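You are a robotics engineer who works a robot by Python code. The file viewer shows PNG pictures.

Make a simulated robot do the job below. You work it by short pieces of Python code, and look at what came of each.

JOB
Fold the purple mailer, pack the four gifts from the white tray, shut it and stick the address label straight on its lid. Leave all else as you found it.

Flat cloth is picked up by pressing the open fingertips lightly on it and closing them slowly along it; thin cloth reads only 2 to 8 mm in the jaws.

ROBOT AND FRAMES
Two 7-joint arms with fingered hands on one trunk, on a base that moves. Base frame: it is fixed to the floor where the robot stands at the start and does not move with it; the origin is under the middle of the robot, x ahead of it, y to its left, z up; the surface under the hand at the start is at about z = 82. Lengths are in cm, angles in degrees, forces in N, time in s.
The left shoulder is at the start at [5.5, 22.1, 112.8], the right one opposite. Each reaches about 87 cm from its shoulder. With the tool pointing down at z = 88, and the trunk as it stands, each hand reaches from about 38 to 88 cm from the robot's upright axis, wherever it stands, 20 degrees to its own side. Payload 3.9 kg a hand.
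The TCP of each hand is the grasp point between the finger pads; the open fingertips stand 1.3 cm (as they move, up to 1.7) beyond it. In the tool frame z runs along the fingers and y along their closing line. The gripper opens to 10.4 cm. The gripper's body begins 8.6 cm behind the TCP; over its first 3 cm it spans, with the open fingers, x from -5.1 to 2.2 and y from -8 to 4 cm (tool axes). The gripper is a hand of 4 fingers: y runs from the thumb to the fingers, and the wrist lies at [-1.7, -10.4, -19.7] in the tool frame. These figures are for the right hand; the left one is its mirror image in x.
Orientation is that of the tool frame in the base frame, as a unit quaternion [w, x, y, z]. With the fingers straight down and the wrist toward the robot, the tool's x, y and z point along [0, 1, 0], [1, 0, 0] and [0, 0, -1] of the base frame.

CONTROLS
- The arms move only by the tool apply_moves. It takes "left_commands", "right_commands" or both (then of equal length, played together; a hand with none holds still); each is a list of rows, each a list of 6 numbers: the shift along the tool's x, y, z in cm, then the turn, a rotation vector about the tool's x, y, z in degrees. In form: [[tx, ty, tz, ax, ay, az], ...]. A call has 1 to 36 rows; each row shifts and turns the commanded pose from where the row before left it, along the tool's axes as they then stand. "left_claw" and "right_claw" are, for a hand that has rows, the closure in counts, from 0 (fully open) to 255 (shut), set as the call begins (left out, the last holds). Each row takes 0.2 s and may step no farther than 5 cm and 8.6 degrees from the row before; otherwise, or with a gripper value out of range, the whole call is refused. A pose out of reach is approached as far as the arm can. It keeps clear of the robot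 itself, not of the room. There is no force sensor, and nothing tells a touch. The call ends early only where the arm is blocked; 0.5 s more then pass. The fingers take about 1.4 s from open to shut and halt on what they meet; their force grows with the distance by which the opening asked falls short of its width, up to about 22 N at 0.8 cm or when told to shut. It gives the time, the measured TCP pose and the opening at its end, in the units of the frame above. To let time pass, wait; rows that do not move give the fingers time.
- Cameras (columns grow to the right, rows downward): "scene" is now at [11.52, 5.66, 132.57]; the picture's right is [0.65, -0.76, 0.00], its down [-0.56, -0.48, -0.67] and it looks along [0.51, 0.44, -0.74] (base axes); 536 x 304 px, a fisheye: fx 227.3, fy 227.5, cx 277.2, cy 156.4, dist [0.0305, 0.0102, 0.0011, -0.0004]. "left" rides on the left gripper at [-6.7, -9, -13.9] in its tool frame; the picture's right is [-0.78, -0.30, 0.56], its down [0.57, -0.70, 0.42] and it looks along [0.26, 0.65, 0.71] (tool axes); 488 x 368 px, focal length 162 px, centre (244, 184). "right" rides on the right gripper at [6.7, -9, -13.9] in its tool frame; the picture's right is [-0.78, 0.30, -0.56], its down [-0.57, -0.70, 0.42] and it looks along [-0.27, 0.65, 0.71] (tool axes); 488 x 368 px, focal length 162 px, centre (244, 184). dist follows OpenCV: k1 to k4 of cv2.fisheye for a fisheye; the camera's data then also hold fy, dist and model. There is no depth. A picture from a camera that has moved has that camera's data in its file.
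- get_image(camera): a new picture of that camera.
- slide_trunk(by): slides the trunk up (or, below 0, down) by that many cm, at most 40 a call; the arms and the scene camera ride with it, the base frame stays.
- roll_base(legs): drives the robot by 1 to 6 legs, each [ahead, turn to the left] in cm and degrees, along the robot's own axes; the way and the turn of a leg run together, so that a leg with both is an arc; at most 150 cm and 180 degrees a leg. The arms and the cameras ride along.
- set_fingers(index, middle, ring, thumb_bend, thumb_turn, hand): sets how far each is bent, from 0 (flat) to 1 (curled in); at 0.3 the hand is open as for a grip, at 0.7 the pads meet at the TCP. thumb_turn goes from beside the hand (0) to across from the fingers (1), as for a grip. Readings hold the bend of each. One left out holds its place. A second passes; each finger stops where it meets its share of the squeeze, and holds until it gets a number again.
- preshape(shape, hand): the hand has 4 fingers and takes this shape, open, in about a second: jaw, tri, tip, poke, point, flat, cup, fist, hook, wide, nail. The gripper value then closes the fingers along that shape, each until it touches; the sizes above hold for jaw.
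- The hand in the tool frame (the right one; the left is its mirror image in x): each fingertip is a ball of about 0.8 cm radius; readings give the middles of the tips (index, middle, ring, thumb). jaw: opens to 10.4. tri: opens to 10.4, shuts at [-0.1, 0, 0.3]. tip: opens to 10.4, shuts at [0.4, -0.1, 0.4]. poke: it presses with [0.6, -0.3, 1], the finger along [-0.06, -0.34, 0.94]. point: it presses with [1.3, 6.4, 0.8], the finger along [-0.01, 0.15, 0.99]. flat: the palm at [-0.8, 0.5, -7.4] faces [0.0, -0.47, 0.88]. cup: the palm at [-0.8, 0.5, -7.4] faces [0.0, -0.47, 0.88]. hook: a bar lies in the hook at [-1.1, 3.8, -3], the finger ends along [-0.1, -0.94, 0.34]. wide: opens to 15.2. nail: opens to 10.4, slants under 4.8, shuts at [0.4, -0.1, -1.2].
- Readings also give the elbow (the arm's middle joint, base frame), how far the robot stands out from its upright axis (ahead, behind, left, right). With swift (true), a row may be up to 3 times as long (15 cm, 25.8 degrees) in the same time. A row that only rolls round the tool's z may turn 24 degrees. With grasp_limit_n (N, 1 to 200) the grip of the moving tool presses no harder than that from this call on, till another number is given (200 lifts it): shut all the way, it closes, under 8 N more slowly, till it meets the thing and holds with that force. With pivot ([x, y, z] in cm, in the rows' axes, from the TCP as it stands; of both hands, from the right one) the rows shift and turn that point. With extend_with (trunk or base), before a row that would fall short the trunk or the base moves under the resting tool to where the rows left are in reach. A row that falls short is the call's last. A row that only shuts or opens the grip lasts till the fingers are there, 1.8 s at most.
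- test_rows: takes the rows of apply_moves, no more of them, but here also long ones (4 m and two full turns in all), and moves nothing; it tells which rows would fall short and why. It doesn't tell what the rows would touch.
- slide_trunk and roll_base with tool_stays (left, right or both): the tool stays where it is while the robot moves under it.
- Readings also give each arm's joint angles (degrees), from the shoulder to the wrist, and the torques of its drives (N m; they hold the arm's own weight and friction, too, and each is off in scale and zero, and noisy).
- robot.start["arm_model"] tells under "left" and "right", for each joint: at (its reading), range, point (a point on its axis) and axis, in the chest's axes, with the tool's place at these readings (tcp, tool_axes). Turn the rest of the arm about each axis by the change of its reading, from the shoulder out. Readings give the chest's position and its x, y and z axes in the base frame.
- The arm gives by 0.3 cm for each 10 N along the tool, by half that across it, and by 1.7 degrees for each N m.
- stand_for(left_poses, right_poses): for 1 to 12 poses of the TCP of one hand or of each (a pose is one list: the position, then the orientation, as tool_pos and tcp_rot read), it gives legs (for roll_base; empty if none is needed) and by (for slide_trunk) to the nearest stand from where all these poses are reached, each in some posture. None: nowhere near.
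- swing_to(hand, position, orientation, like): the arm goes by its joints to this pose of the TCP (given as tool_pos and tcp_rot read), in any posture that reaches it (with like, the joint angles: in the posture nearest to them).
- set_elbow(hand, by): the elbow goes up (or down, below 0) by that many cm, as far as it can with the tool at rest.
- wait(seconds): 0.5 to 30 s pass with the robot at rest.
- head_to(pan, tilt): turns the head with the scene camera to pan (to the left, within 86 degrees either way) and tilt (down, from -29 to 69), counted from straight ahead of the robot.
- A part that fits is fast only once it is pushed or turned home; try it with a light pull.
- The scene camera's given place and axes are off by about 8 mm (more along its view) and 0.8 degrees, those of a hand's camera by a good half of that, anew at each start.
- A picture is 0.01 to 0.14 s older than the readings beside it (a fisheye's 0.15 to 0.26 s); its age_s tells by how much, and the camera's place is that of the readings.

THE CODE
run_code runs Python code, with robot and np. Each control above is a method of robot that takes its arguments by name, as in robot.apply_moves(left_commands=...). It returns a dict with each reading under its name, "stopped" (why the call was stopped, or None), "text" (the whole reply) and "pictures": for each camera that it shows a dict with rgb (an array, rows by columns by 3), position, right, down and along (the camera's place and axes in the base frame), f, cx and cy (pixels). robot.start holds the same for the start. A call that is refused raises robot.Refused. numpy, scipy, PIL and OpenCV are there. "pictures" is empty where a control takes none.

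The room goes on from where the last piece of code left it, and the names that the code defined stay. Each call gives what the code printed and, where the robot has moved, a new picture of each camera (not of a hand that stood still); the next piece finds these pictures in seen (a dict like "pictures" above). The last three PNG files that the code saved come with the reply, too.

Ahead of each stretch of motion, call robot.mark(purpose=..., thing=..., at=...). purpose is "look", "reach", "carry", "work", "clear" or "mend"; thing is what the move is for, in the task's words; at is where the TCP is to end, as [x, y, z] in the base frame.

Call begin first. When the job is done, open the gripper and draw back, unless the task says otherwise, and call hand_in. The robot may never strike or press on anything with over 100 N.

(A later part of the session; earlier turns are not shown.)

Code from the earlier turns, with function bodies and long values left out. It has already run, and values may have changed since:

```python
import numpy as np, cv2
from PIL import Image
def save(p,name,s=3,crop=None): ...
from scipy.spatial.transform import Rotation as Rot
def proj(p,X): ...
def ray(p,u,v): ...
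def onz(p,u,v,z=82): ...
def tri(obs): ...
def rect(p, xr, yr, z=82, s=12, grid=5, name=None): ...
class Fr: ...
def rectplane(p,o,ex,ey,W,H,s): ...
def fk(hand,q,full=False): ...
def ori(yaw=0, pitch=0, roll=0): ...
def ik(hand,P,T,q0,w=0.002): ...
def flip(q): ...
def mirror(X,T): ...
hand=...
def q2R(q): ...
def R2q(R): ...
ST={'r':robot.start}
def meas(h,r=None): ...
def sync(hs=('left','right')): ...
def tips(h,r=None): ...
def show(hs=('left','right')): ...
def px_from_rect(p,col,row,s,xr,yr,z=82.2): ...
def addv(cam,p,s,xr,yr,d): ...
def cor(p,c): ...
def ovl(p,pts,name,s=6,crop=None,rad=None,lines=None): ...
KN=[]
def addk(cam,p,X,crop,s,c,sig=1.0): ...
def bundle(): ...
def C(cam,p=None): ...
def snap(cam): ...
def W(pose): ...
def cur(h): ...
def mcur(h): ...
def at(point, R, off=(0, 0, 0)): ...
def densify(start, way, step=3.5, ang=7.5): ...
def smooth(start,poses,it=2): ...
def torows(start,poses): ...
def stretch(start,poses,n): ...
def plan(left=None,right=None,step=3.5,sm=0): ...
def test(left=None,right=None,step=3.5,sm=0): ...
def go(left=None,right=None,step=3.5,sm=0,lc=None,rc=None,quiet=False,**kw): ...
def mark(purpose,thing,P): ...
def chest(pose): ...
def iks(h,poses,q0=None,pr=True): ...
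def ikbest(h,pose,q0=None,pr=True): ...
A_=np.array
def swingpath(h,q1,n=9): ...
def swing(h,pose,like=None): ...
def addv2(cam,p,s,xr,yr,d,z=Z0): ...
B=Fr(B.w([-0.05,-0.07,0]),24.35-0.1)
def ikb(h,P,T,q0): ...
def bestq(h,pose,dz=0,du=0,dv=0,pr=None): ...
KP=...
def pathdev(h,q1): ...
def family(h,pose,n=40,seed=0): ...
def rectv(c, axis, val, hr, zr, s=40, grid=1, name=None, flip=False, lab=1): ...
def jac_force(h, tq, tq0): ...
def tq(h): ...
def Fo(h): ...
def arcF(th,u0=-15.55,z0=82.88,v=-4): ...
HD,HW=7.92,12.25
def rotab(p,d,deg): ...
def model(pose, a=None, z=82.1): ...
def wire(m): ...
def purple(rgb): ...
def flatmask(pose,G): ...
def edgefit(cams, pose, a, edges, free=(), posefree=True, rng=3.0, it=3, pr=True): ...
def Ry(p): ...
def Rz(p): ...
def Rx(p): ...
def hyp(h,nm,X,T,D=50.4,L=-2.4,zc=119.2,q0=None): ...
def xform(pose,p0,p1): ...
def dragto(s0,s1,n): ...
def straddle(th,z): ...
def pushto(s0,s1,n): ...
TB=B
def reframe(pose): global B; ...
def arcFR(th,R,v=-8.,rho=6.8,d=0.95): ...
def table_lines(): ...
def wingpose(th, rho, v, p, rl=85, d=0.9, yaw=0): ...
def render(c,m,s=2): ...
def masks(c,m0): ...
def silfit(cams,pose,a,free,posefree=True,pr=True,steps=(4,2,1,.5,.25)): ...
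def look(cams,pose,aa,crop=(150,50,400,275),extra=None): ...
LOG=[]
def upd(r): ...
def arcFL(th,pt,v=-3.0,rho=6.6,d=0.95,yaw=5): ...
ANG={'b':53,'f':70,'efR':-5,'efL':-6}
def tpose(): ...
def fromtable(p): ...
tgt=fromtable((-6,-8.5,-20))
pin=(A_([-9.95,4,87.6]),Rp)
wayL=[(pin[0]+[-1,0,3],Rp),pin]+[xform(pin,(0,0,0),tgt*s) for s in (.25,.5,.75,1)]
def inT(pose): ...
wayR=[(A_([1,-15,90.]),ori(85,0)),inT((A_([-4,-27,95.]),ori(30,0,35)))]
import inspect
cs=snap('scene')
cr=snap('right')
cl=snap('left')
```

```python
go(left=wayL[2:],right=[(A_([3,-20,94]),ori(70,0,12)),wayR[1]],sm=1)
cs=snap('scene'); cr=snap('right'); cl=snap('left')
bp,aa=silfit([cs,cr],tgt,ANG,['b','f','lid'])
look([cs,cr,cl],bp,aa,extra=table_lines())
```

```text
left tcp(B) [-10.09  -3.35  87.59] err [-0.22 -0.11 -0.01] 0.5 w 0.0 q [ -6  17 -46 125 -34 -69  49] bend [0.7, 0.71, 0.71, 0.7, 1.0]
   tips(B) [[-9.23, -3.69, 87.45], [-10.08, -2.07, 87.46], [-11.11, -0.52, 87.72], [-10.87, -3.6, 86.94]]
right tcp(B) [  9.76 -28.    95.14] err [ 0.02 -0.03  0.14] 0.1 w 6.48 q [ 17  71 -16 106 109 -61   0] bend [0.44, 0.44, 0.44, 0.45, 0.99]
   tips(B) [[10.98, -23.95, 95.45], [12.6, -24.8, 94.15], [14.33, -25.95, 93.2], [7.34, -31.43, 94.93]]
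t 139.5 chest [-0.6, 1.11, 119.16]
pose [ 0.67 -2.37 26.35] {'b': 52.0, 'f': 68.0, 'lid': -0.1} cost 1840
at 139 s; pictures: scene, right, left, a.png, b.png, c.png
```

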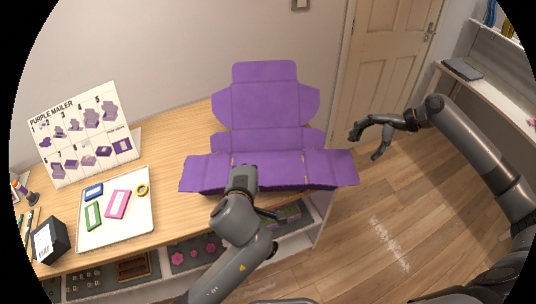

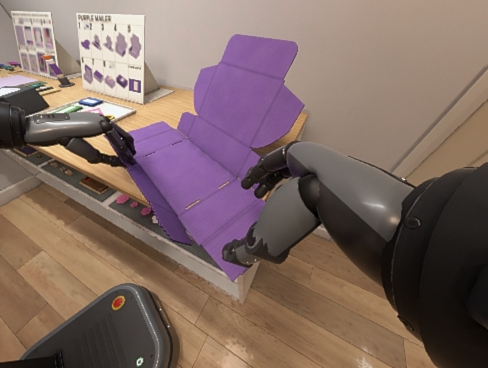

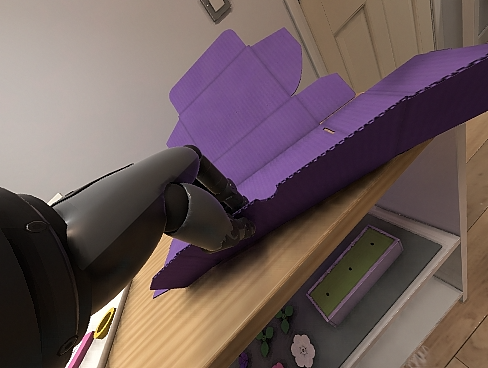

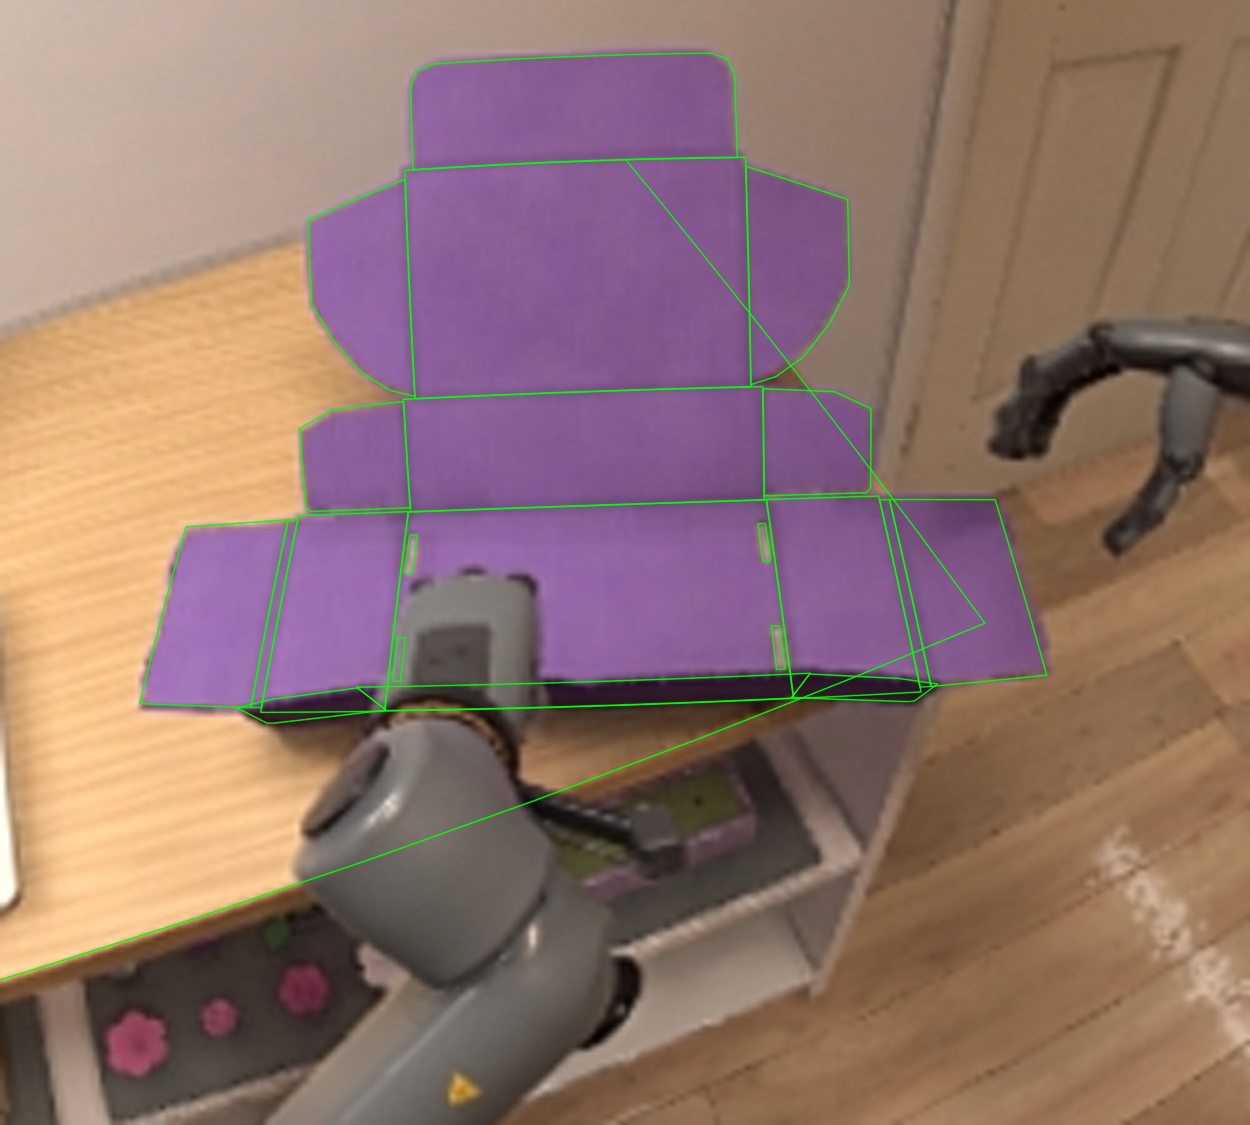

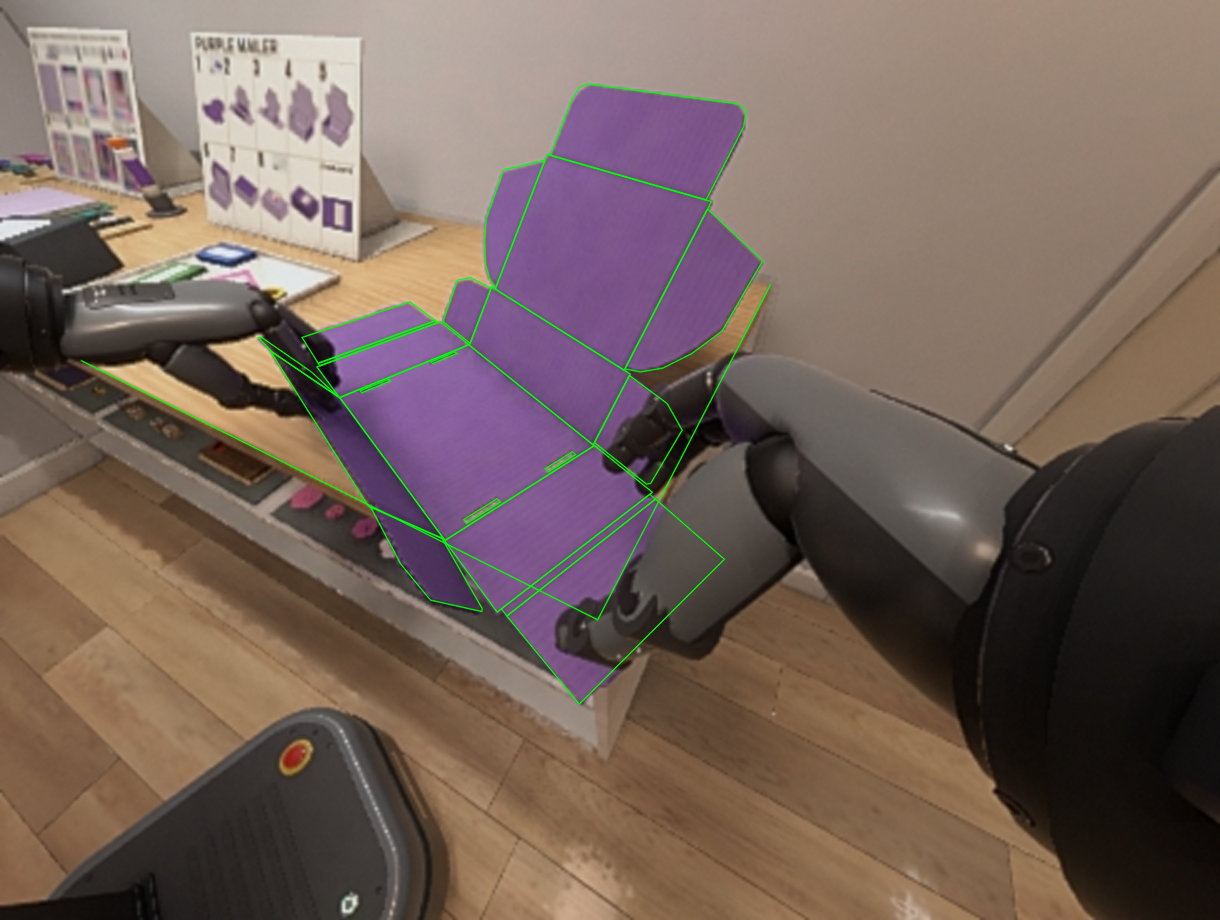

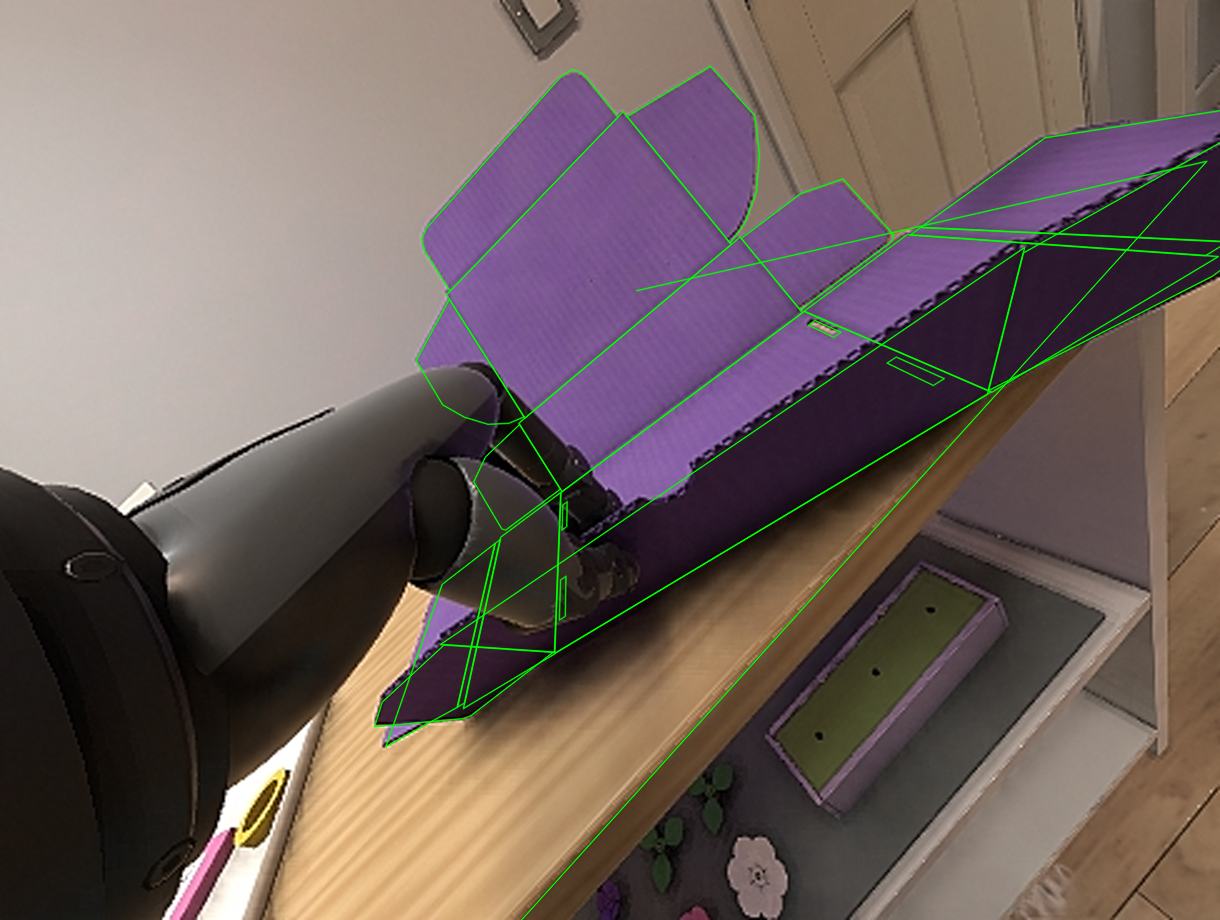

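```python
reframe(bp); ANG=dict(aa); print(tpose(), ANG)
show()
print(type(KN),type(KP),type(hand)); print(str(KN)[:600]); print(str(KP)[:300])
seenb=set()
for L in LOG:
    for h in ('left','right'):
        if h+'_bend' in L:
            b=tuple(np.round(L[h+'_bend'],2)); 
            k=tuple(np.round(np.array(b)/0.03).astype(int))
            if k in seenb: continue
            seenb.add(k); T_=np.array(L[h+'_fingertips']); 
            if h=='left': T_[:,0]*=-1
            print(h[0],list(map(float,b)),T_.round(2).tolist())
print(robot.start.keys())
print({k:(str(v)[:300]) for k,v in robot.start.items() if k not in ('pictures','arm_model','text')})
```

```text
[ -6.22  -8.53 -21.2 ] {'b': np.float64(52.0), 'f': np.float64(68.0), 'efR': -5, 'efL': -6, 'lid': np.float64(-0.1)}
left tcp(B) [-10.08   3.9   87.59] err [-0.24 -0.   -0.01] 0.5 w 0.0 q [ -6  17 -46 125 -34 -69  49] bend [0.7, 0.71, 0.71, 0.7, 1.0]
   tips(B) [[-9.46, 3.22, 87.45], [-9.51, 5.05, 87.46], [-9.74, 6.89, 87.72], [-10.89, 4.02, 86.94]]
right tcp(B) [ -3.23 -27.    95.14] err [ 0.   -0.03  0.14] 0.1 w 6.48 q [ 17  71 -16 106 109 -61   0] bend [0.44, 0.44, 0.44, 0.45, 0.99]
   tips(B) [[-0.34, -23.91, 95.45], [0.74, -25.39, 94.15], [1.77, -27.19, 93.2], [-6.92, -29.0, 94.93]]
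t 139.5 chest [-0.6, 1.11, 119.16]
<class 'list'> <class 'list'> <class 'str'>
[('right', {'position': array([ 42.04,  30.58, 116.36]), 'right': array([ 0.6 , -0.58,  0.56]), 'down': array([-0.39, -0.82, -0.42]), 'along': array([ 0.7 ,  0.03, -0.71]), 'f': 162.3, 'cx': 244.0, 'cy': 184.0, 'age_s': 0.034, 'rgb': array([[[231, 219, 203],
        [231, 220, 203],
        [232, 221, 203],
        ...,
        [208, 187, 177],
        [206, 187, 177],
        [205, 188, 177]],

       [[230, 219, 203],
        [231, 219, 202],
        [231, 220, 203],
        ...,
        [207, 187, 177],
        [206, 186, 177],
        [206, 188, 177]],

       [[230, 219, 202],
        [23
[('a', (-14, 5, 83), array([[ 0.  ,  0.94,  0.34],
       [ 1.  ,  0.  ,  0.  ],
       [ 0.  ,  0.34, -0.94]])), ('b', (-2, 5, 89), array([[ 0.  ,  0.94,  0.34],
       [ 1.  ,  0.  ,  0.  ],
       [ 0.  ,  0.34, -0.94]])), ('c', (26, 14.5, 83), array([[ 0.,  1.,  0.],
       [ 1.,  0.,  0.],
    
l [0.63, 0.93, 0.95, 0.42, 1.0] [[1.02, 2.8, -1.23], [-1.15, -0.44, -4.62], [-2.97, -0.75, -5.3], [-0.0, -3.0, -1.31]]
r [0.46, 0.46, 0.44, 0.46, 1.0] [[1.0, 3.91, 0.39], [-1.08, 3.97, 0.26], [-3.27, 4.1, -0.01], [-0.07, -4.17, 0.21]]
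l [0.33, 0.33, 0.36, 0.36, 0.98] [[1.19, 5.42, 0.45], [-1.17, 5.59, 0.43], [-3.36, 5.12, 0.2], [-0.01, -5.85, 0.2]]
l [0.5, 0.49, 0.5, 0.47, 1.0] [[0.98, 3.4, 0.41], [-1.13, 3.52, 0.44], [-3.19, 3.4, 0.07], [-0.03, -3.75, 0.29]]
l [0.69, 0.7, 0.71, 0.7, 1.0] [[0.69, 0.5, 0.52], [-1.04, 0.64, 0.39], [-3.0, 0.47, 0.11], [0.02, -1.14, 0.45]]
l [0.7, 0.71, 0.71, 0.7, 1.0] [[0.69, 0.53, 0.34], [-1.14, 0.51, 0.32], [-2.99, 0.4, 0.01], [-0.13, -0.98, 0.34]]
dict_keys(['stopped', 'text', 'clock', 'left_tool_pos', 'left_tcp_rot', 'left_gripper_width', 'left_shape', 'left_bend', 'left_fingertips', 'left_joint angles', 'left_joint torques', 'left_elbow', 'right_tool_pos', 'right_tcp_rot', 'right_gripper_width', 'right_shape', 'right_bend', 'right_fingertips', 'right_joint angles', 'right_joint torques', 'right_elbow', 'trunk travel left (down, up)', 'robot x, y, heading', 'stands out', 'chest position', 'chest axes', 'head pan, tilt', 'pictures', 'arm_model'])
{'stopped': 'None', 'clock': '0.0', 'left_tool_pos': '[22.13, 68.65, 105.7]', 'left_tcp_rot': '[0.0, 0.707, 0.707, 0.0]', 'left_gripper_width': '10.35', 'left_shape': 'jaw', 'left_bend': '[0.3, 0.3, 0.3, 0.3, 0.98]', 'left_fingertips': '[[-1.22, 5.89, 0.32], [1.13, 6.12, 0.4], [3.49, 6.03, 0.08], [0.06, -6.04, 0.04]]', 'left_joint angles': '[-45.4, 61.6, 82.0, 98.7, 96.0, -95.3, -25.7]', 'left_joint torques': '[-2.62, 12.96, 7.92, 2.56, -0.28, 0.69, 0.03]', 'left_elbow': '[-7.32, 47.34, 106.46]', 'right_tool_pos': '[51.57, 5.4, 102.47]', 'right_tcp_rot': '[0.001, 0.707, 0.707, 0.0]', 'right_gripper_width': '10.38', 'right_shape': 'jaw', 'right_bend': '[0.3, 0.3, 0.3, 0.3, 0.98]', 'right_fingertips': '[[1.16, 5.91, 0.26], [-1.11, 5.98, 0.4], [-3.46, 5.87, -0.03], [0.01, -6.03, 0.06]]', 'right_joint angles': '[92.2, 42.0, -63.7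, 99.9, -115.1, 90.9, -104.9]', 'right_joint torques': '[15.84, 5.31, 9.23, -1.51, -0.13, -0.17, 0.06]', 'right_elbow': '[36.38, -30.13, 119.38]', 'trunk travel left (down, up)': '[-57.5, 36.5]', 'robot x, y, heading': '[0.15, 0.16, -0.1]', 'stands out': '[59.3, 23.5, 74.8, 36.4]', 'chest position': '[0.05, 0.02, 112.3]', 'chest axes': '[[1.0, 0.0, -0.0001], [0.0, 1.0, -0.0002], [0.0001, 0.0002, 1.0]]', 'head pan, tilt': '[40.9, 47.8]'}
at 139 s; pictures: none, as the robot has not moved
```

```python
def rect_tool(c,h,xp,yr=(-14,10),zr=(-22,3),s=36,name=None,gam=0.6):
    P,R=mcur(h); Wd=int((yr[1]-yr[0])*s); H=int((zr[1]-zr[0])*s)
    ys=yr[0]+(np.arange(Wd)+.5)/s; zs=zr[0]+(np.arange(H)+.5)/s
    G=np.stack([np.full((H,Wd),xp),np.repeat(ys[None],H,0),np.repeat(zs[:,None],Wd,1)],-1)@R.T+P
    uv=np.nan_to_num(proj(c,G),nan=-10).astype(np.float32)
    im=np.ascontiguousarray(cv2.remap(c['rgb'],uv[...,0],uv[...,1],cv2.INTER_CUBIC)); im=(255*(im/255.)**gam).astype(np.uint8); ov=im.copy()
    for z in range(int(zr[0]),int(zr[1])+1,2):
        r=int((z-zr[0])*s); cv2.line(ov,(0,r),(Wd,r),(0,255,255),1)
        for m in (im,ov): cv2.putText(m,'%g'%z,(2,r-2),0,0.45,(255,0,0),1)
    for y in range(int(yr[0]),int(yr[1])+1,2):
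        cc=int((y-yr[0])*s); cv2.line(ov,(cc,0),(cc,H),(0,255,255),1)
        for m in (im,ov): cv2.putText(m,'%g'%y,(cc+2,12),0,0.45,(255,0,0),1)
    im=cv2.addWeighted(im,0.75,ov,0.25,0)
    for t_ in ST['r'][h+'_fingertips']: cv2.circle(im,(int((t_[1]-yr[0])*s),int((t_[2]-zr[0])*s)),int(.8*s),(0,255,0),1)
    print('cam in tool',(R.T@(c['position']-P)).round(1))
    if name: Image.fromarray(im).save(name)
    return im
cs=snap('scene'); cr=snap('right'); cl=snap('left')
rect_tool(cr,'left',-0.7,name='a.png'); rect_tool(cs,'right',0.7,name='b.png'); rect_tool(cr,'right',0.7,name='c.png');
```

```text
cam in tool [-37.8   7.5 -21.6]
cam in tool [ 59.7 -21.7 -12.7]
cam in tool [  6.7  -9.2 -14. ]
at 139 s; pictures: a.png, b.png, c.png
```

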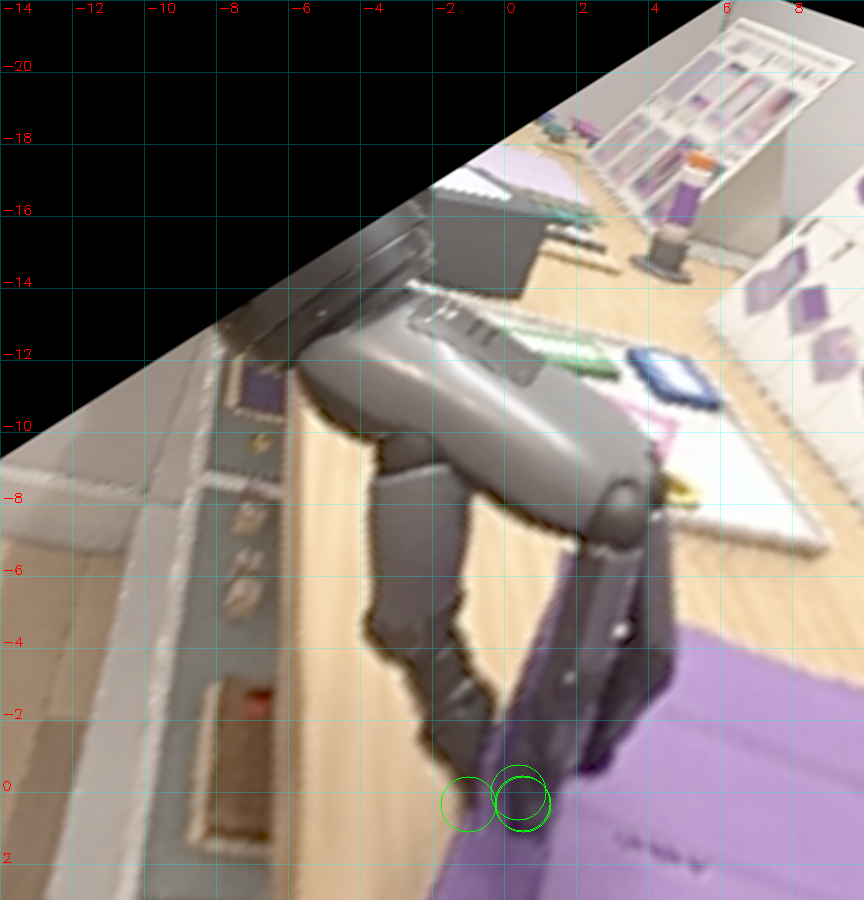

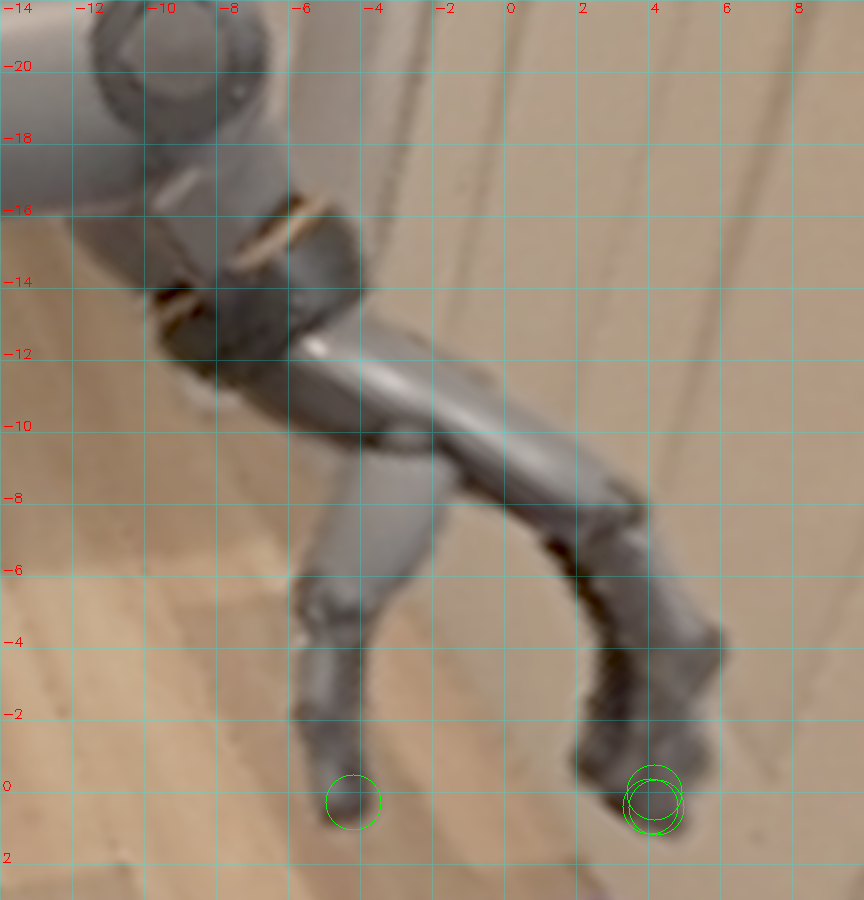

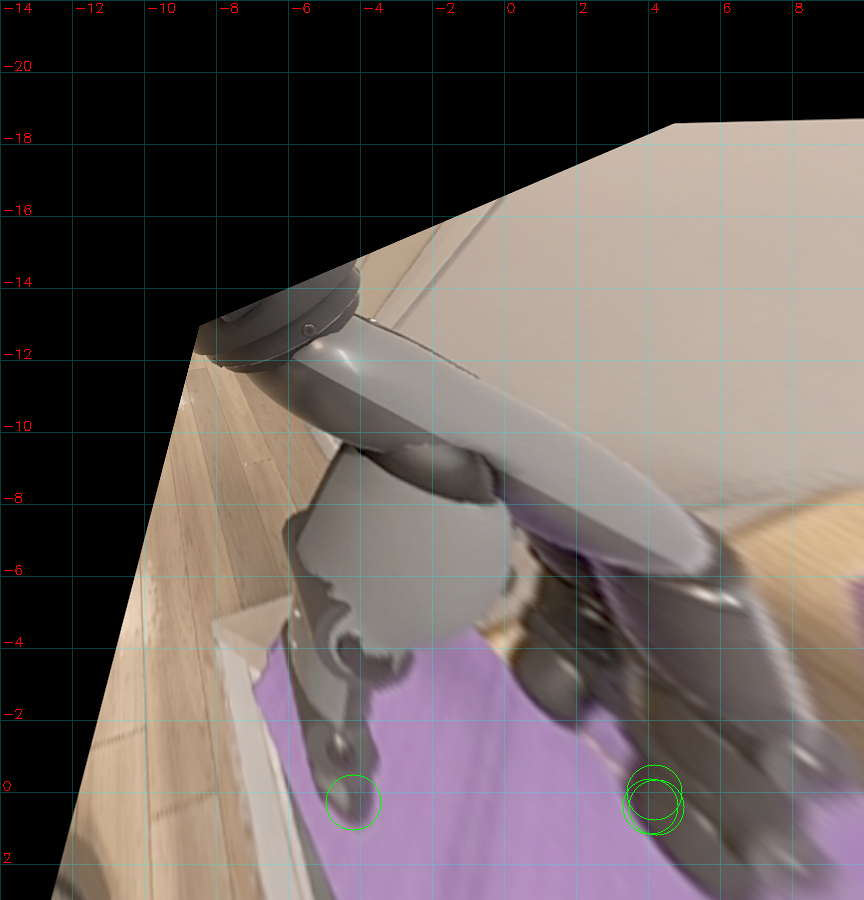

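```python
MCP=A_([[1.1,3.0,-7.6],[-1.1,3.3,-7.4],[-3.3,2.7,-7.7],[0,-2.5,-9.3]])
def jawtips(c):
    s=c/255.; o=A_([[1.2,5.9,.3],[-1.1,6,.4],[-3.5,6,0],[0,-6,.1]]); k=A_([[.7,.8,.4],[-1.1,.8,.4],[-3,.8,0],[0,-.9,.3]]); return o+(k-o)*s
def chain(b,t,Ls,sg):
    d=t-b; ch=np.hypot(d[1],d[2]); 
    def pts(k):
        a=np.array([0,k,2*k]); return np.vstack([[0,0],np.cumsum(np.c_[Ls*np.cos(a),Ls*np.sin(a)],0)])
    ks=np.linspace(0,1.9,60); cs_=np.array([np.linalg.norm(pts(k)[-1]) for k in ks]); k=np.interp(-ch,-cs_,ks)
    p=pts(k*sg); z=p[:,0]+1j*p[:,1]; z=z/z[-1]*(d[1]+1j*d[2]); f=np.r_[0,np.cumsum(Ls)]/Ls.sum()
    return b+np.c_[f*d[0],z.real,z.imag]
def spheres(h,T):
    # T: 4 tips of a right hand; returns centres, radii, names
    S=[]
    def seg(a,b,r0,r1,n,nm):
        for t in np.linspace(0,1,n): S.append((a+(b-a)*t,r0+(r1-r0)*t,nm))
    for i,nm in enumerate(('ix','mid','ring')):
        J=chain(MCP[i],T[i],A_([3.8,2.45,2.35]),1); seg(J[0],J[1],1.0,.9,5,nm+'1'); seg(J[1],J[2],.9,.85,4,nm+'2'); seg(J[2],J[3],.85,.8,4,nm+'3')
    J=chain(MCP[3],T[3],A_([4.75,2.9,2.5]),-1); seg(J[0],J[1],1.5,1.2,5,'th1'); seg(J[1],J[2],1.,.85,4,'th2'); seg(J[2],J[3],.85,.8,4,'th3')
    for x in (.9,-1.3,-3.6): seg(A_([x*.8-.3,-5.2,-12.]),A_([x,2.4,-8.2]),1.6,1.35,7,'palm')
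    seg(A_([-1.7,-7.2,-14.3]),A_([-1.7,-10.4,-19.7]),3.7,4.2,4,'wrist'); seg(A_([3,-8,-15.5]),A_([6.7,-9,-14.3]),1.,2.,3,'cam')
    P=A_([s[0] for s in S]); 
    if h=='left': P=P*[-1,1,1]
    return P,A_([s[1] for s in S]),A_([s[2] for s in S])
def nowtips(h):
    T=A_(ST['r'][h+'_fingertips']); return T*[-1,1,1] if h=='left' else T
def body(h,pose,T=None):
    T=nowtips(h) if T is None else jawtips(T) if np.isscalar(T) else A_(T)
    P,r,n=spheres(h,T); return P@pose[1].T+pose[0],r,n
def polydist(X,p):
    nrm=sum(np.cross(p[i]-p[0],p[i+1]-p[0]) for i in range(1,len(p)-1)); nrm=nrm/np.linalg.norm(nrm)
    dn=(X-p[0])@nrm; ins=np.ones(len(X),bool); de=np.full(len(X),1e9)
    for i in range(len(p)):
        a,b=p[i],p[(i+1)%len(p)]; ins&=(np.cross(b-a,X-a)@nrm)>=0
        t=np.clip((X-a)@(b-a)/((b-a)@(b-a)),0,1); de=np.minimum(de,np.linalg.norm(X-a-t[:,None]*(b-a),axis=1))
    return np.where(ins,abs(dn),de)
def near(bd,aa,pose=(0,0,0),lim=0.8,other=None):
    X,r,n=bd; out={}
    for k,p in model(pose,aa).items():
        if k.startswith('sl'): continue
        d=polydist(X,p)-r-.1; i=d.argmin()
        if d[i]<lim: out[k]=(round(float(d[i]),1),str(n[i]))
    Tt=TB.l(B.w(X)); dx=np.maximum(-18.2-Tt[:,0],0); dy=np.maximum(-31-Tt[:,1],0); dz=np.maximum(Tt[:,2]-82,0)+np.maximum(79-Tt[:,2],0)*0
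    d=np.sqrt(dx**2+dy**2+dz**2)-r; i=d.argmin()
    if d[i]<lim: out['table']=(round(float(d[i]),1),str(n[i]))
    if other is not None:
        D_=np.linalg.norm(X[:,None]-other[0][None],axis=2)-r[:,None]-other[1][None]; i,j=np.unravel_index(D_.argmin(),D_.shape)
        if D_[i,j]<lim+1.5: out['hand']=(round(float(D_[i,j]),1),str(n[i]),str(other[2][j]))
    return out
def draw(bds,aa,pose=(0,0,0),name='d.png',s=12):
    # top, front (from the robot), side (from the right)
    V=[(lambda X:np.c_[35-X[:,1],25-X[:,0]],70,50),(lambda X:np.c_[35-X[:,1],112-X[:,2]],70,34),(lambda X:np.c_[X[:,0]+30,112-X[:,2]],60,34)]
    ims=[]
    for f,w,hh in V:
        im=np.full((hh*s,w*s,3),255,np.uint8)
        for bd,col in zip(bds,((200,60,60),(60,60,200),(60,160,60),(160,120,0))):
            for c,r in zip(f(bd[0]),bd[1]): cv2.circle(im,(int(c[0]*s),int(c[1]*s)),int(r*s),col,1,cv2.LINE_AA)
        for L in wire(model(pose,aa)): cv2.polylines(im,[(f(L)*s).astype(np.int32)],False,(120,0,160),1,cv2.LINE_AA)
        for L in table_lines(): cv2.polylines(im,[(f(L)*s).astype(np.int32)],False,(0,150,150),1,cv2.LINE_AA)
        ims.append(im)
    H=ims[0].shape[0]+ims[1].shape[0]; out=np.full((H,130*s,3),255,np.uint8); out[:50*s,:70*s]=ims[0]; out[50*s:,:70*s]=ims[1]; out[50*s:,70*s:]=ims[2]
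    Image.fromarray(out).save(name)
bl=body('left',mcur('left')); br=body('right',mcur('right'))
def ovb(c,bds,name,s=2.5,crop=None,lines=None):
    im=ovl(c,[],None,s,crop,lines=lines); cr_=crop or (0,0)
    for bd in bds:
        uv=(proj(c,bd[0])-A_(cr_[:2])+.5)*s-.5
        for p,X,r in zip(uv,bd[0],bd[1]):
            if np.all(np.isfinite(p)) and abs(p).max()<5000: cv2.circle(im,(int(p[0]),int(p[1])),int(r*c['f']/np.linalg.norm(X-c['position'])*s),(255,255,0),1,cv2.LINE_AA)
    Image.fromarray(im).save(name)
ovb(cs,[bl,br],'a.png',4,(180,70,470,280)); ovb(cr,[bl],'b.png',6,(0,80,200,200))
print(near(bl,ANG),near(br,ANG))
```

```text
{'f': (-0.5, 'ring3')} {}
at 139 s; pictures: a.png, b.png
```

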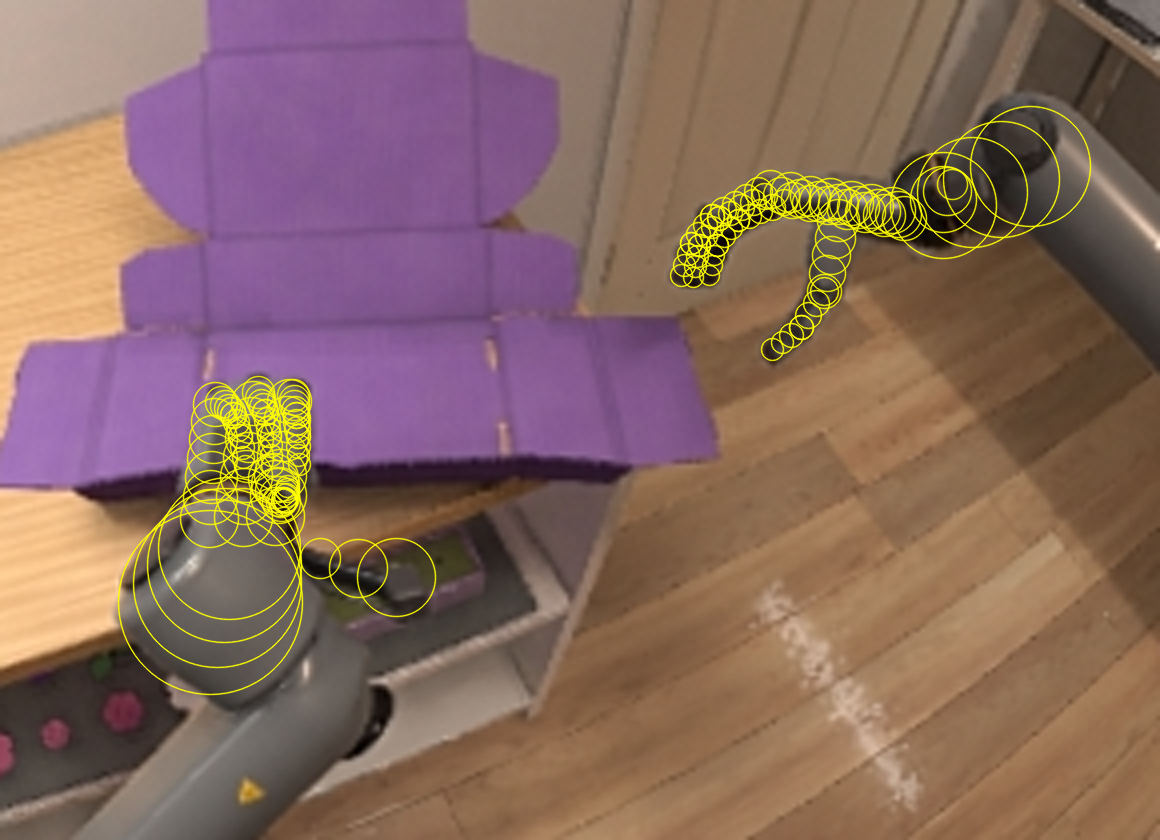

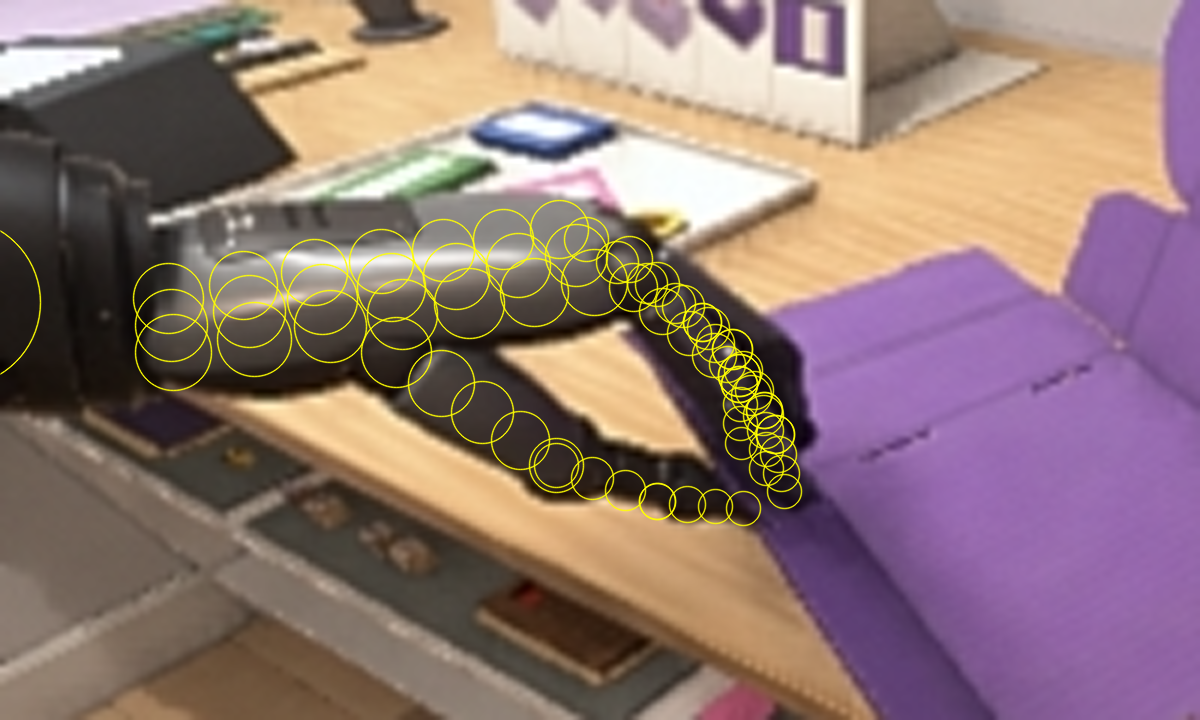

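```python
def earpt(wall,side,ang,e,h,s,off=0.9):
    sg=-1 if wall=='f' else 1; a=np.radians(ang); e=np.radians(e)
    w=A_([sg*np.cos(a),0,np.sin(a)]); n=A_([-sg*np.sin(a),0,np.cos(a)]); o=A_([0,side,0.])
    d=np.cos(e)*o+np.sin(e)*n; m=-np.sin(e)*o+np.cos(e)*n
    return A_([sg*HD,12.1*side,82.1])+h*w+s*d-off*m
def pen(bd,aa,keys):
    m=model((0,0,0),aa); return min((polydist(bd[0],m[k])-bd[1]-.1).min() for k in keys)
def simulate(h,way,aa,push,T,start=None,step=1.0,every=3,other=None,lim=0.5):
    # push: {crease:[panels]} are turned up until free; prints what else is near
    aa=dict(aa); L=densify(start or cur(h),way,step,3)
    for i,p in enumerate(L):
        bd=body(h,p,T(i/len(L)) if callable(T) else T)
        for k,ps in push.items():
            n=0
            while pen(bd,aa,ps)<0 and n<25: aa[k]=aa.get(k,0)+1; n+=1
        if i%every==0 or i==len(L)-1:
            nr={k:v for k,v in near(bd,aa,lim=lim,other=other).items()}
            print(i,p[0].round(1),{k:int(aa.get(k,0)) for k in push},nr)
    return aa
holdL=(A_([-8.2,3.5,82.45]),ori(0,-5))
print(near(body('left',(A_([-8.2,3.5,83.8]),ori(0,-5)),0),ANG,lim=1.5))
T60=jawtips(60); Rf=ori(0,0,55)
wF=[at(A_([-12.8,-21.5,88]),ori(5,0,52),T60[3])]+[at(earpt('f',-1,70,e,4.8,5.3),ori(0,0,55+e*0.1),T60[3]) for e in (-12,10,35,60,85,107)]
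a1=simulate('right',wF,ANG,{'efR':['efR']},60,other=body('left',holdL,0))
test(left=[(A_([-9.3,3.8,87]),ori(0,12)),holdL],right=wF)
```

```text
{'base': (-0.1, 'mid3'), 'f': (0.1, 'th1'), 'table': (0.1, 'mid3')}
0 [ -3.7 -26.4  94.4] {'efR': -5} {}
3 [ -5.  -24.9  92.5] {'efR': -5} {}
6 [ -6.3 -23.3  90.6] {'efR': -5} {}
9 [ -7.6 -21.7  88.7] {'efR': -5} {}
12 [ -7.5 -19.6  87.3] {'efR': -5} {}
15 [ -6.6 -17.2  86. ] {'efR': -5} {'efR': (0.1, 'th2'), 'oR': (0.3, 'ring3'), 'table': (0.5, 'ring3')}
18 [ -4.7 -17.6  86.7] {'efR': 12} {'efR': (0.0, 'th3')}
21 [ -2.6 -17.1  87.5] {'efR': 37} {'efR': (0.1, 'th3')}
24 [ -0.9 -15.7  88.1] {'efR': 61} {'efR': (0.0, 'th3')}
27 [  0.1 -13.6  88.5] {'efR': 86} {'efR': (0.1, 'th3')}
30 [  0.2 -11.5  88.5] {'efR': 107} {'efR': (0.0, 'th3')}
12 rows: every row is in reach
left fingertips at the last pose, as now bent (base frame): [[47.8, 9.8, 82.1], [47.9, 11.6, 82.2], [47.7, 13.5, 82.5], [46.4, 10.5, 82.3]]
right fingertips at the last pose, as now bent (base frame): [[60.8, -3.0, 89.5], [61.0, -3.9, 87.5], [61.0, -5.2, 85.7], [52.6, -4.0, 88.6]]
at 139 s; pictures: scene
```

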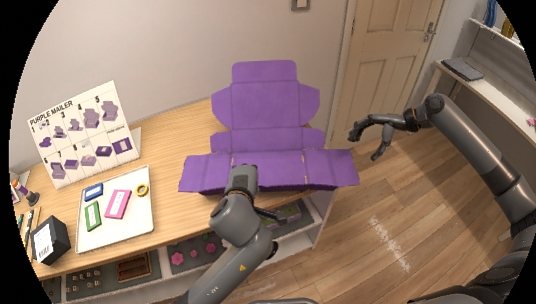

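```python
wF=[at(A_([-12.8,-21.5,88.3]),ori(5,0,52),T60[3])]+[at(earpt('f',-1,70,e,h,5.3),ori(0,0,53+e*0.12),T60[3]) for e,h in ((-12,5.6),(10,5.2),(35,4.9),(60,4.8),(85,4.8),(106,4.8))]
def Rb(roll,pitch=0,yaw=0): return ori(yaw,0,roll)@Rot.from_euler('z',pitch,degrees=True).as_matrix()
print(Rb(60,20).round(2))
for tw in (0,-15):
  wB=[at(A_([5.5,-18,88.6]),Rb(60),T60[0]),at(A_([10,-22,88]),Rb(58,tw),T60[0]),at(A_([13.6,-21,87]),Rb(55,tw),T60[0])]
  wB+=[at(earpt('b',-1,b,e,h,s),Rb(ro,tw*(1-max(e,0)/110)),T60[0]) for b,e,h,s,ro in ((52,-10,6.6,5.2,55),(54,12,6.2,5.0,58),(56,38,5.6,5.0,63),(58,62,5.2,5.0,68),(59,85,5,5,72),(59,104,5,5,75))]
  a2=simulate('right',wB,dict(ANG,efR=70,b=52),{'ebR':['ebR']},60,start=wF[-1],other=body('left',holdL,0))
  print()
draw([body('right',wB[3],60),body('left',holdL,0)],dict(ANG,efR=70))
```

```text
[[ 0.34  0.94  0.  ]
 [ 0.47 -0.17  0.87]
 [ 0.81 -0.3  -0.5 ]]
0 [  0.3 -12.5  88.4] {'ebR': 0} {'efR': (-0.7, 'th3')}
3 [  0.5 -15.2  88.2] {'ebR': 0} {'efR': (-0.0, 'th3')}
6 [  0.7 -17.9  87.9] {'ebR': 0} {}
9 [  2.1 -20.   87.7] {'ebR': 0} {}
12 [  4.  -21.7  87.4] {'ebR': 0} {}
15 [  6.2 -22.6  87. ] {'ebR': 0} {}
18 [  8.9 -21.9  86.3] {'ebR': 0} {}
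21 [  8.8 -19.5  85.8] {'ebR': 0} {}
24 [  8.  -18.   85.8] {'ebR': 0} {'ebR': (0.1, 'ix3'), 'table': (0.4, 'ring3')}
27 [  6.  -17.8  86.7] {'ebR': 24} {'ebR': (0.0, 'ix3')}
30 [  3.8 -16.9  87.4] {'ebR': 50} {'ebR': (0.0, 'ix3')}
33 [  2.3 -15.3  87.8] {'ebR': 72} {'efR': (-0.3, 'th3'), 'ebR': (0.0, 'ix3')}
36 [  1.5 -13.2  88. ] {'ebR': 95} {'efR': (-0.7, 'th3'), 'ebR': (0.1, 'ix3')}
37 [  1.5 -12.4  88. ] {'ebR': 103} {'efR': (-0.7, 'th2'), 'ebR': (0.0, 'ix3')}

0 [  0.3 -12.5  88.4] {'ebR': 0} {'efR': (-0.7, 'th3')}
3 [  0.5 -15.2  88.2] {'ebR': 0} {'efR': (-0.0, 'th3')}
6 [  0.7 -17.9  87.9] {'ebR': 0} {}
9 [  2.2 -20.2  87.4] {'ebR': 0} {}
12 [  4.3 -22.1  86.7] {'ebR': 0} {}
15 [  6.6 -23.2  86. ] {'ebR': 0} {}
18 [  9.3 -22.6  85.3] {'ebR': 0} {}
21 [  9.2 -20.2  84.9] {'ebR': 0} {}
24 [  8.5 -18.6  84.9] {'ebR': 0} {'ebR': (0.0, 'ix3')}
27 [  6.3 -18.3  85.9] {'ebR': 24} {'ebR': (0.0, 'ix3')}
30 [  4.  -17.2  86.8] {'ebR': 50} {'ebR': (0.1, 'ix3')}
33 [  2.4 -15.5  87.4] {'ebR': 72} {'efR': (-0.0, 'th3'), 'ebR': (0.0, 'ix3')}
36 [  1.6 -13.3  87.8] {'ebR': 95} {'efR': (-0.6, 'th3'), 'ebR': (0.1, 'ix3')}
37 [  1.5 -12.4  88. ] {'ebR': 103} {'efR': (-0.7, 'th2'), 'ebR': (0.0, 'ix3')}
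at 139 s; pictures: d.png
```

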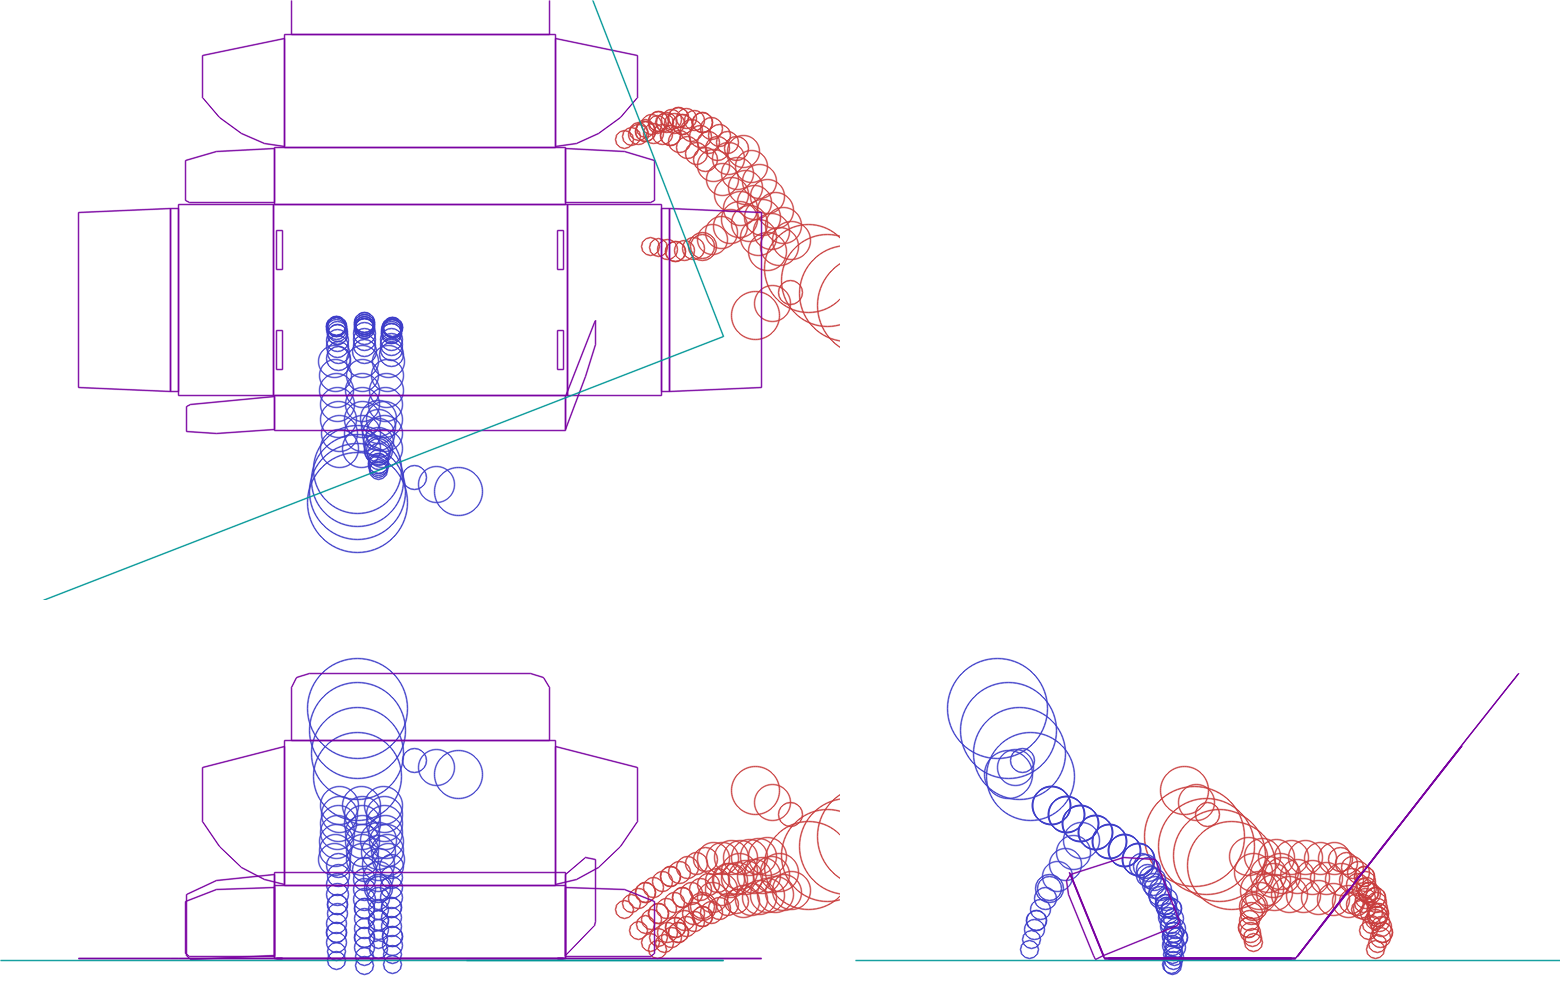

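```python
tw=-7
wB=[at(A_([5.5,-18,88.6]),Rb(60),T60[0]),at(A_([10,-22,88]),Rb(58,tw),T60[0]),at(A_([13.6,-21,87]),Rb(55,tw),T60[0])]
wB+=[at(earpt('b',-1,b,e,h,s),Rb(ro,tw*(1-max(e,0)/110)),T60[0]) for b,e,h,s,ro in ((52,-10,6.6,5.2,55),(54,12,6.2,5.0,58),(56,38,5.6,5.0,63),(58,62,5.2,5.0,68),(59,85,5,5,72),(59,104,5,5,75))]
mark('reach','purple mailer base and right front ear',wF[1][0])
go(left=[(A_([-9.8,3.8,87.5]),ori(0,17)),(A_([-9.0,3.7,86.3]),ori(0,8)),(A_([-8.2,3.5,84.3]),ori(0,-4)),(*holdL,1.0)],right=wF[:1],lc=0,rc=60)
mark('work','right front ear of the purple mailer',wF[-1][0])
go(right=wF[1:],step=2.5)
cs=snap('scene'); cr=snap('right'); cl=snap('left')
bp,aa=silfit([cs,cr],(0,0,0),dict(ANG,efR=106),['b','f','efR'])
look([cs,cr,cl],bp,aa,crop=(160,50,420,260))
```

```text
left tcp(B) [-8.31  3.28 83.45] err [-0.11 -0.22  1.  ] 2.3 w 10.13 q [  8  13 -41 115  -8 -87  43] bend [0.31, 0.21, 0.3, 0.27, 0.98]
   tips(B) [[-2.41, 2.06, 82.95], [-0.74, 4.41, 83.08], [-2.38, 6.85, 83.06], [-14.35, 3.27, 83.7]]
right tcp(B) [ -7.96 -21.22  88.63] err [ 0.05 -0.02  0.24] 0.1 w 7.63 q [ -5  74 -20 124  92 -22  31] bend [0.4, 0.39, 0.39, 0.41, 0.99]
   tips(B) [[-3.36, -19.87, 89.23], [-3.13, -21.13, 87.48], [-2.96, -22.89, 85.9], [-12.7, -21.48, 88.41]]
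t 142.0 chest [-0.97, 0.96, 119.29]
right tcp(B) [  0.25 -11.55  88.61] err [-0.01  0.09  0.11] 0.3 w 7.74 q [ 14  55 -36 110  77 -17  48] bend [0.4, 0.39, 0.39, 0.4, 0.98]
   tips(B) [[4.95, -10.77, 89.4], [5.07, -11.59, 87.4], [5.09, -12.94, 85.44], [-4.51, -11.22, 88.66]]
t 144.7 chest [-0.93, 0.94, 119.28]
pose [0. 0. 0.] {'b': 51.0, 'f': 72.5, 'efR': 106.0} cost 5632
at 145 s; pictures: scene, right, left, a.png, b.png, c.png
```

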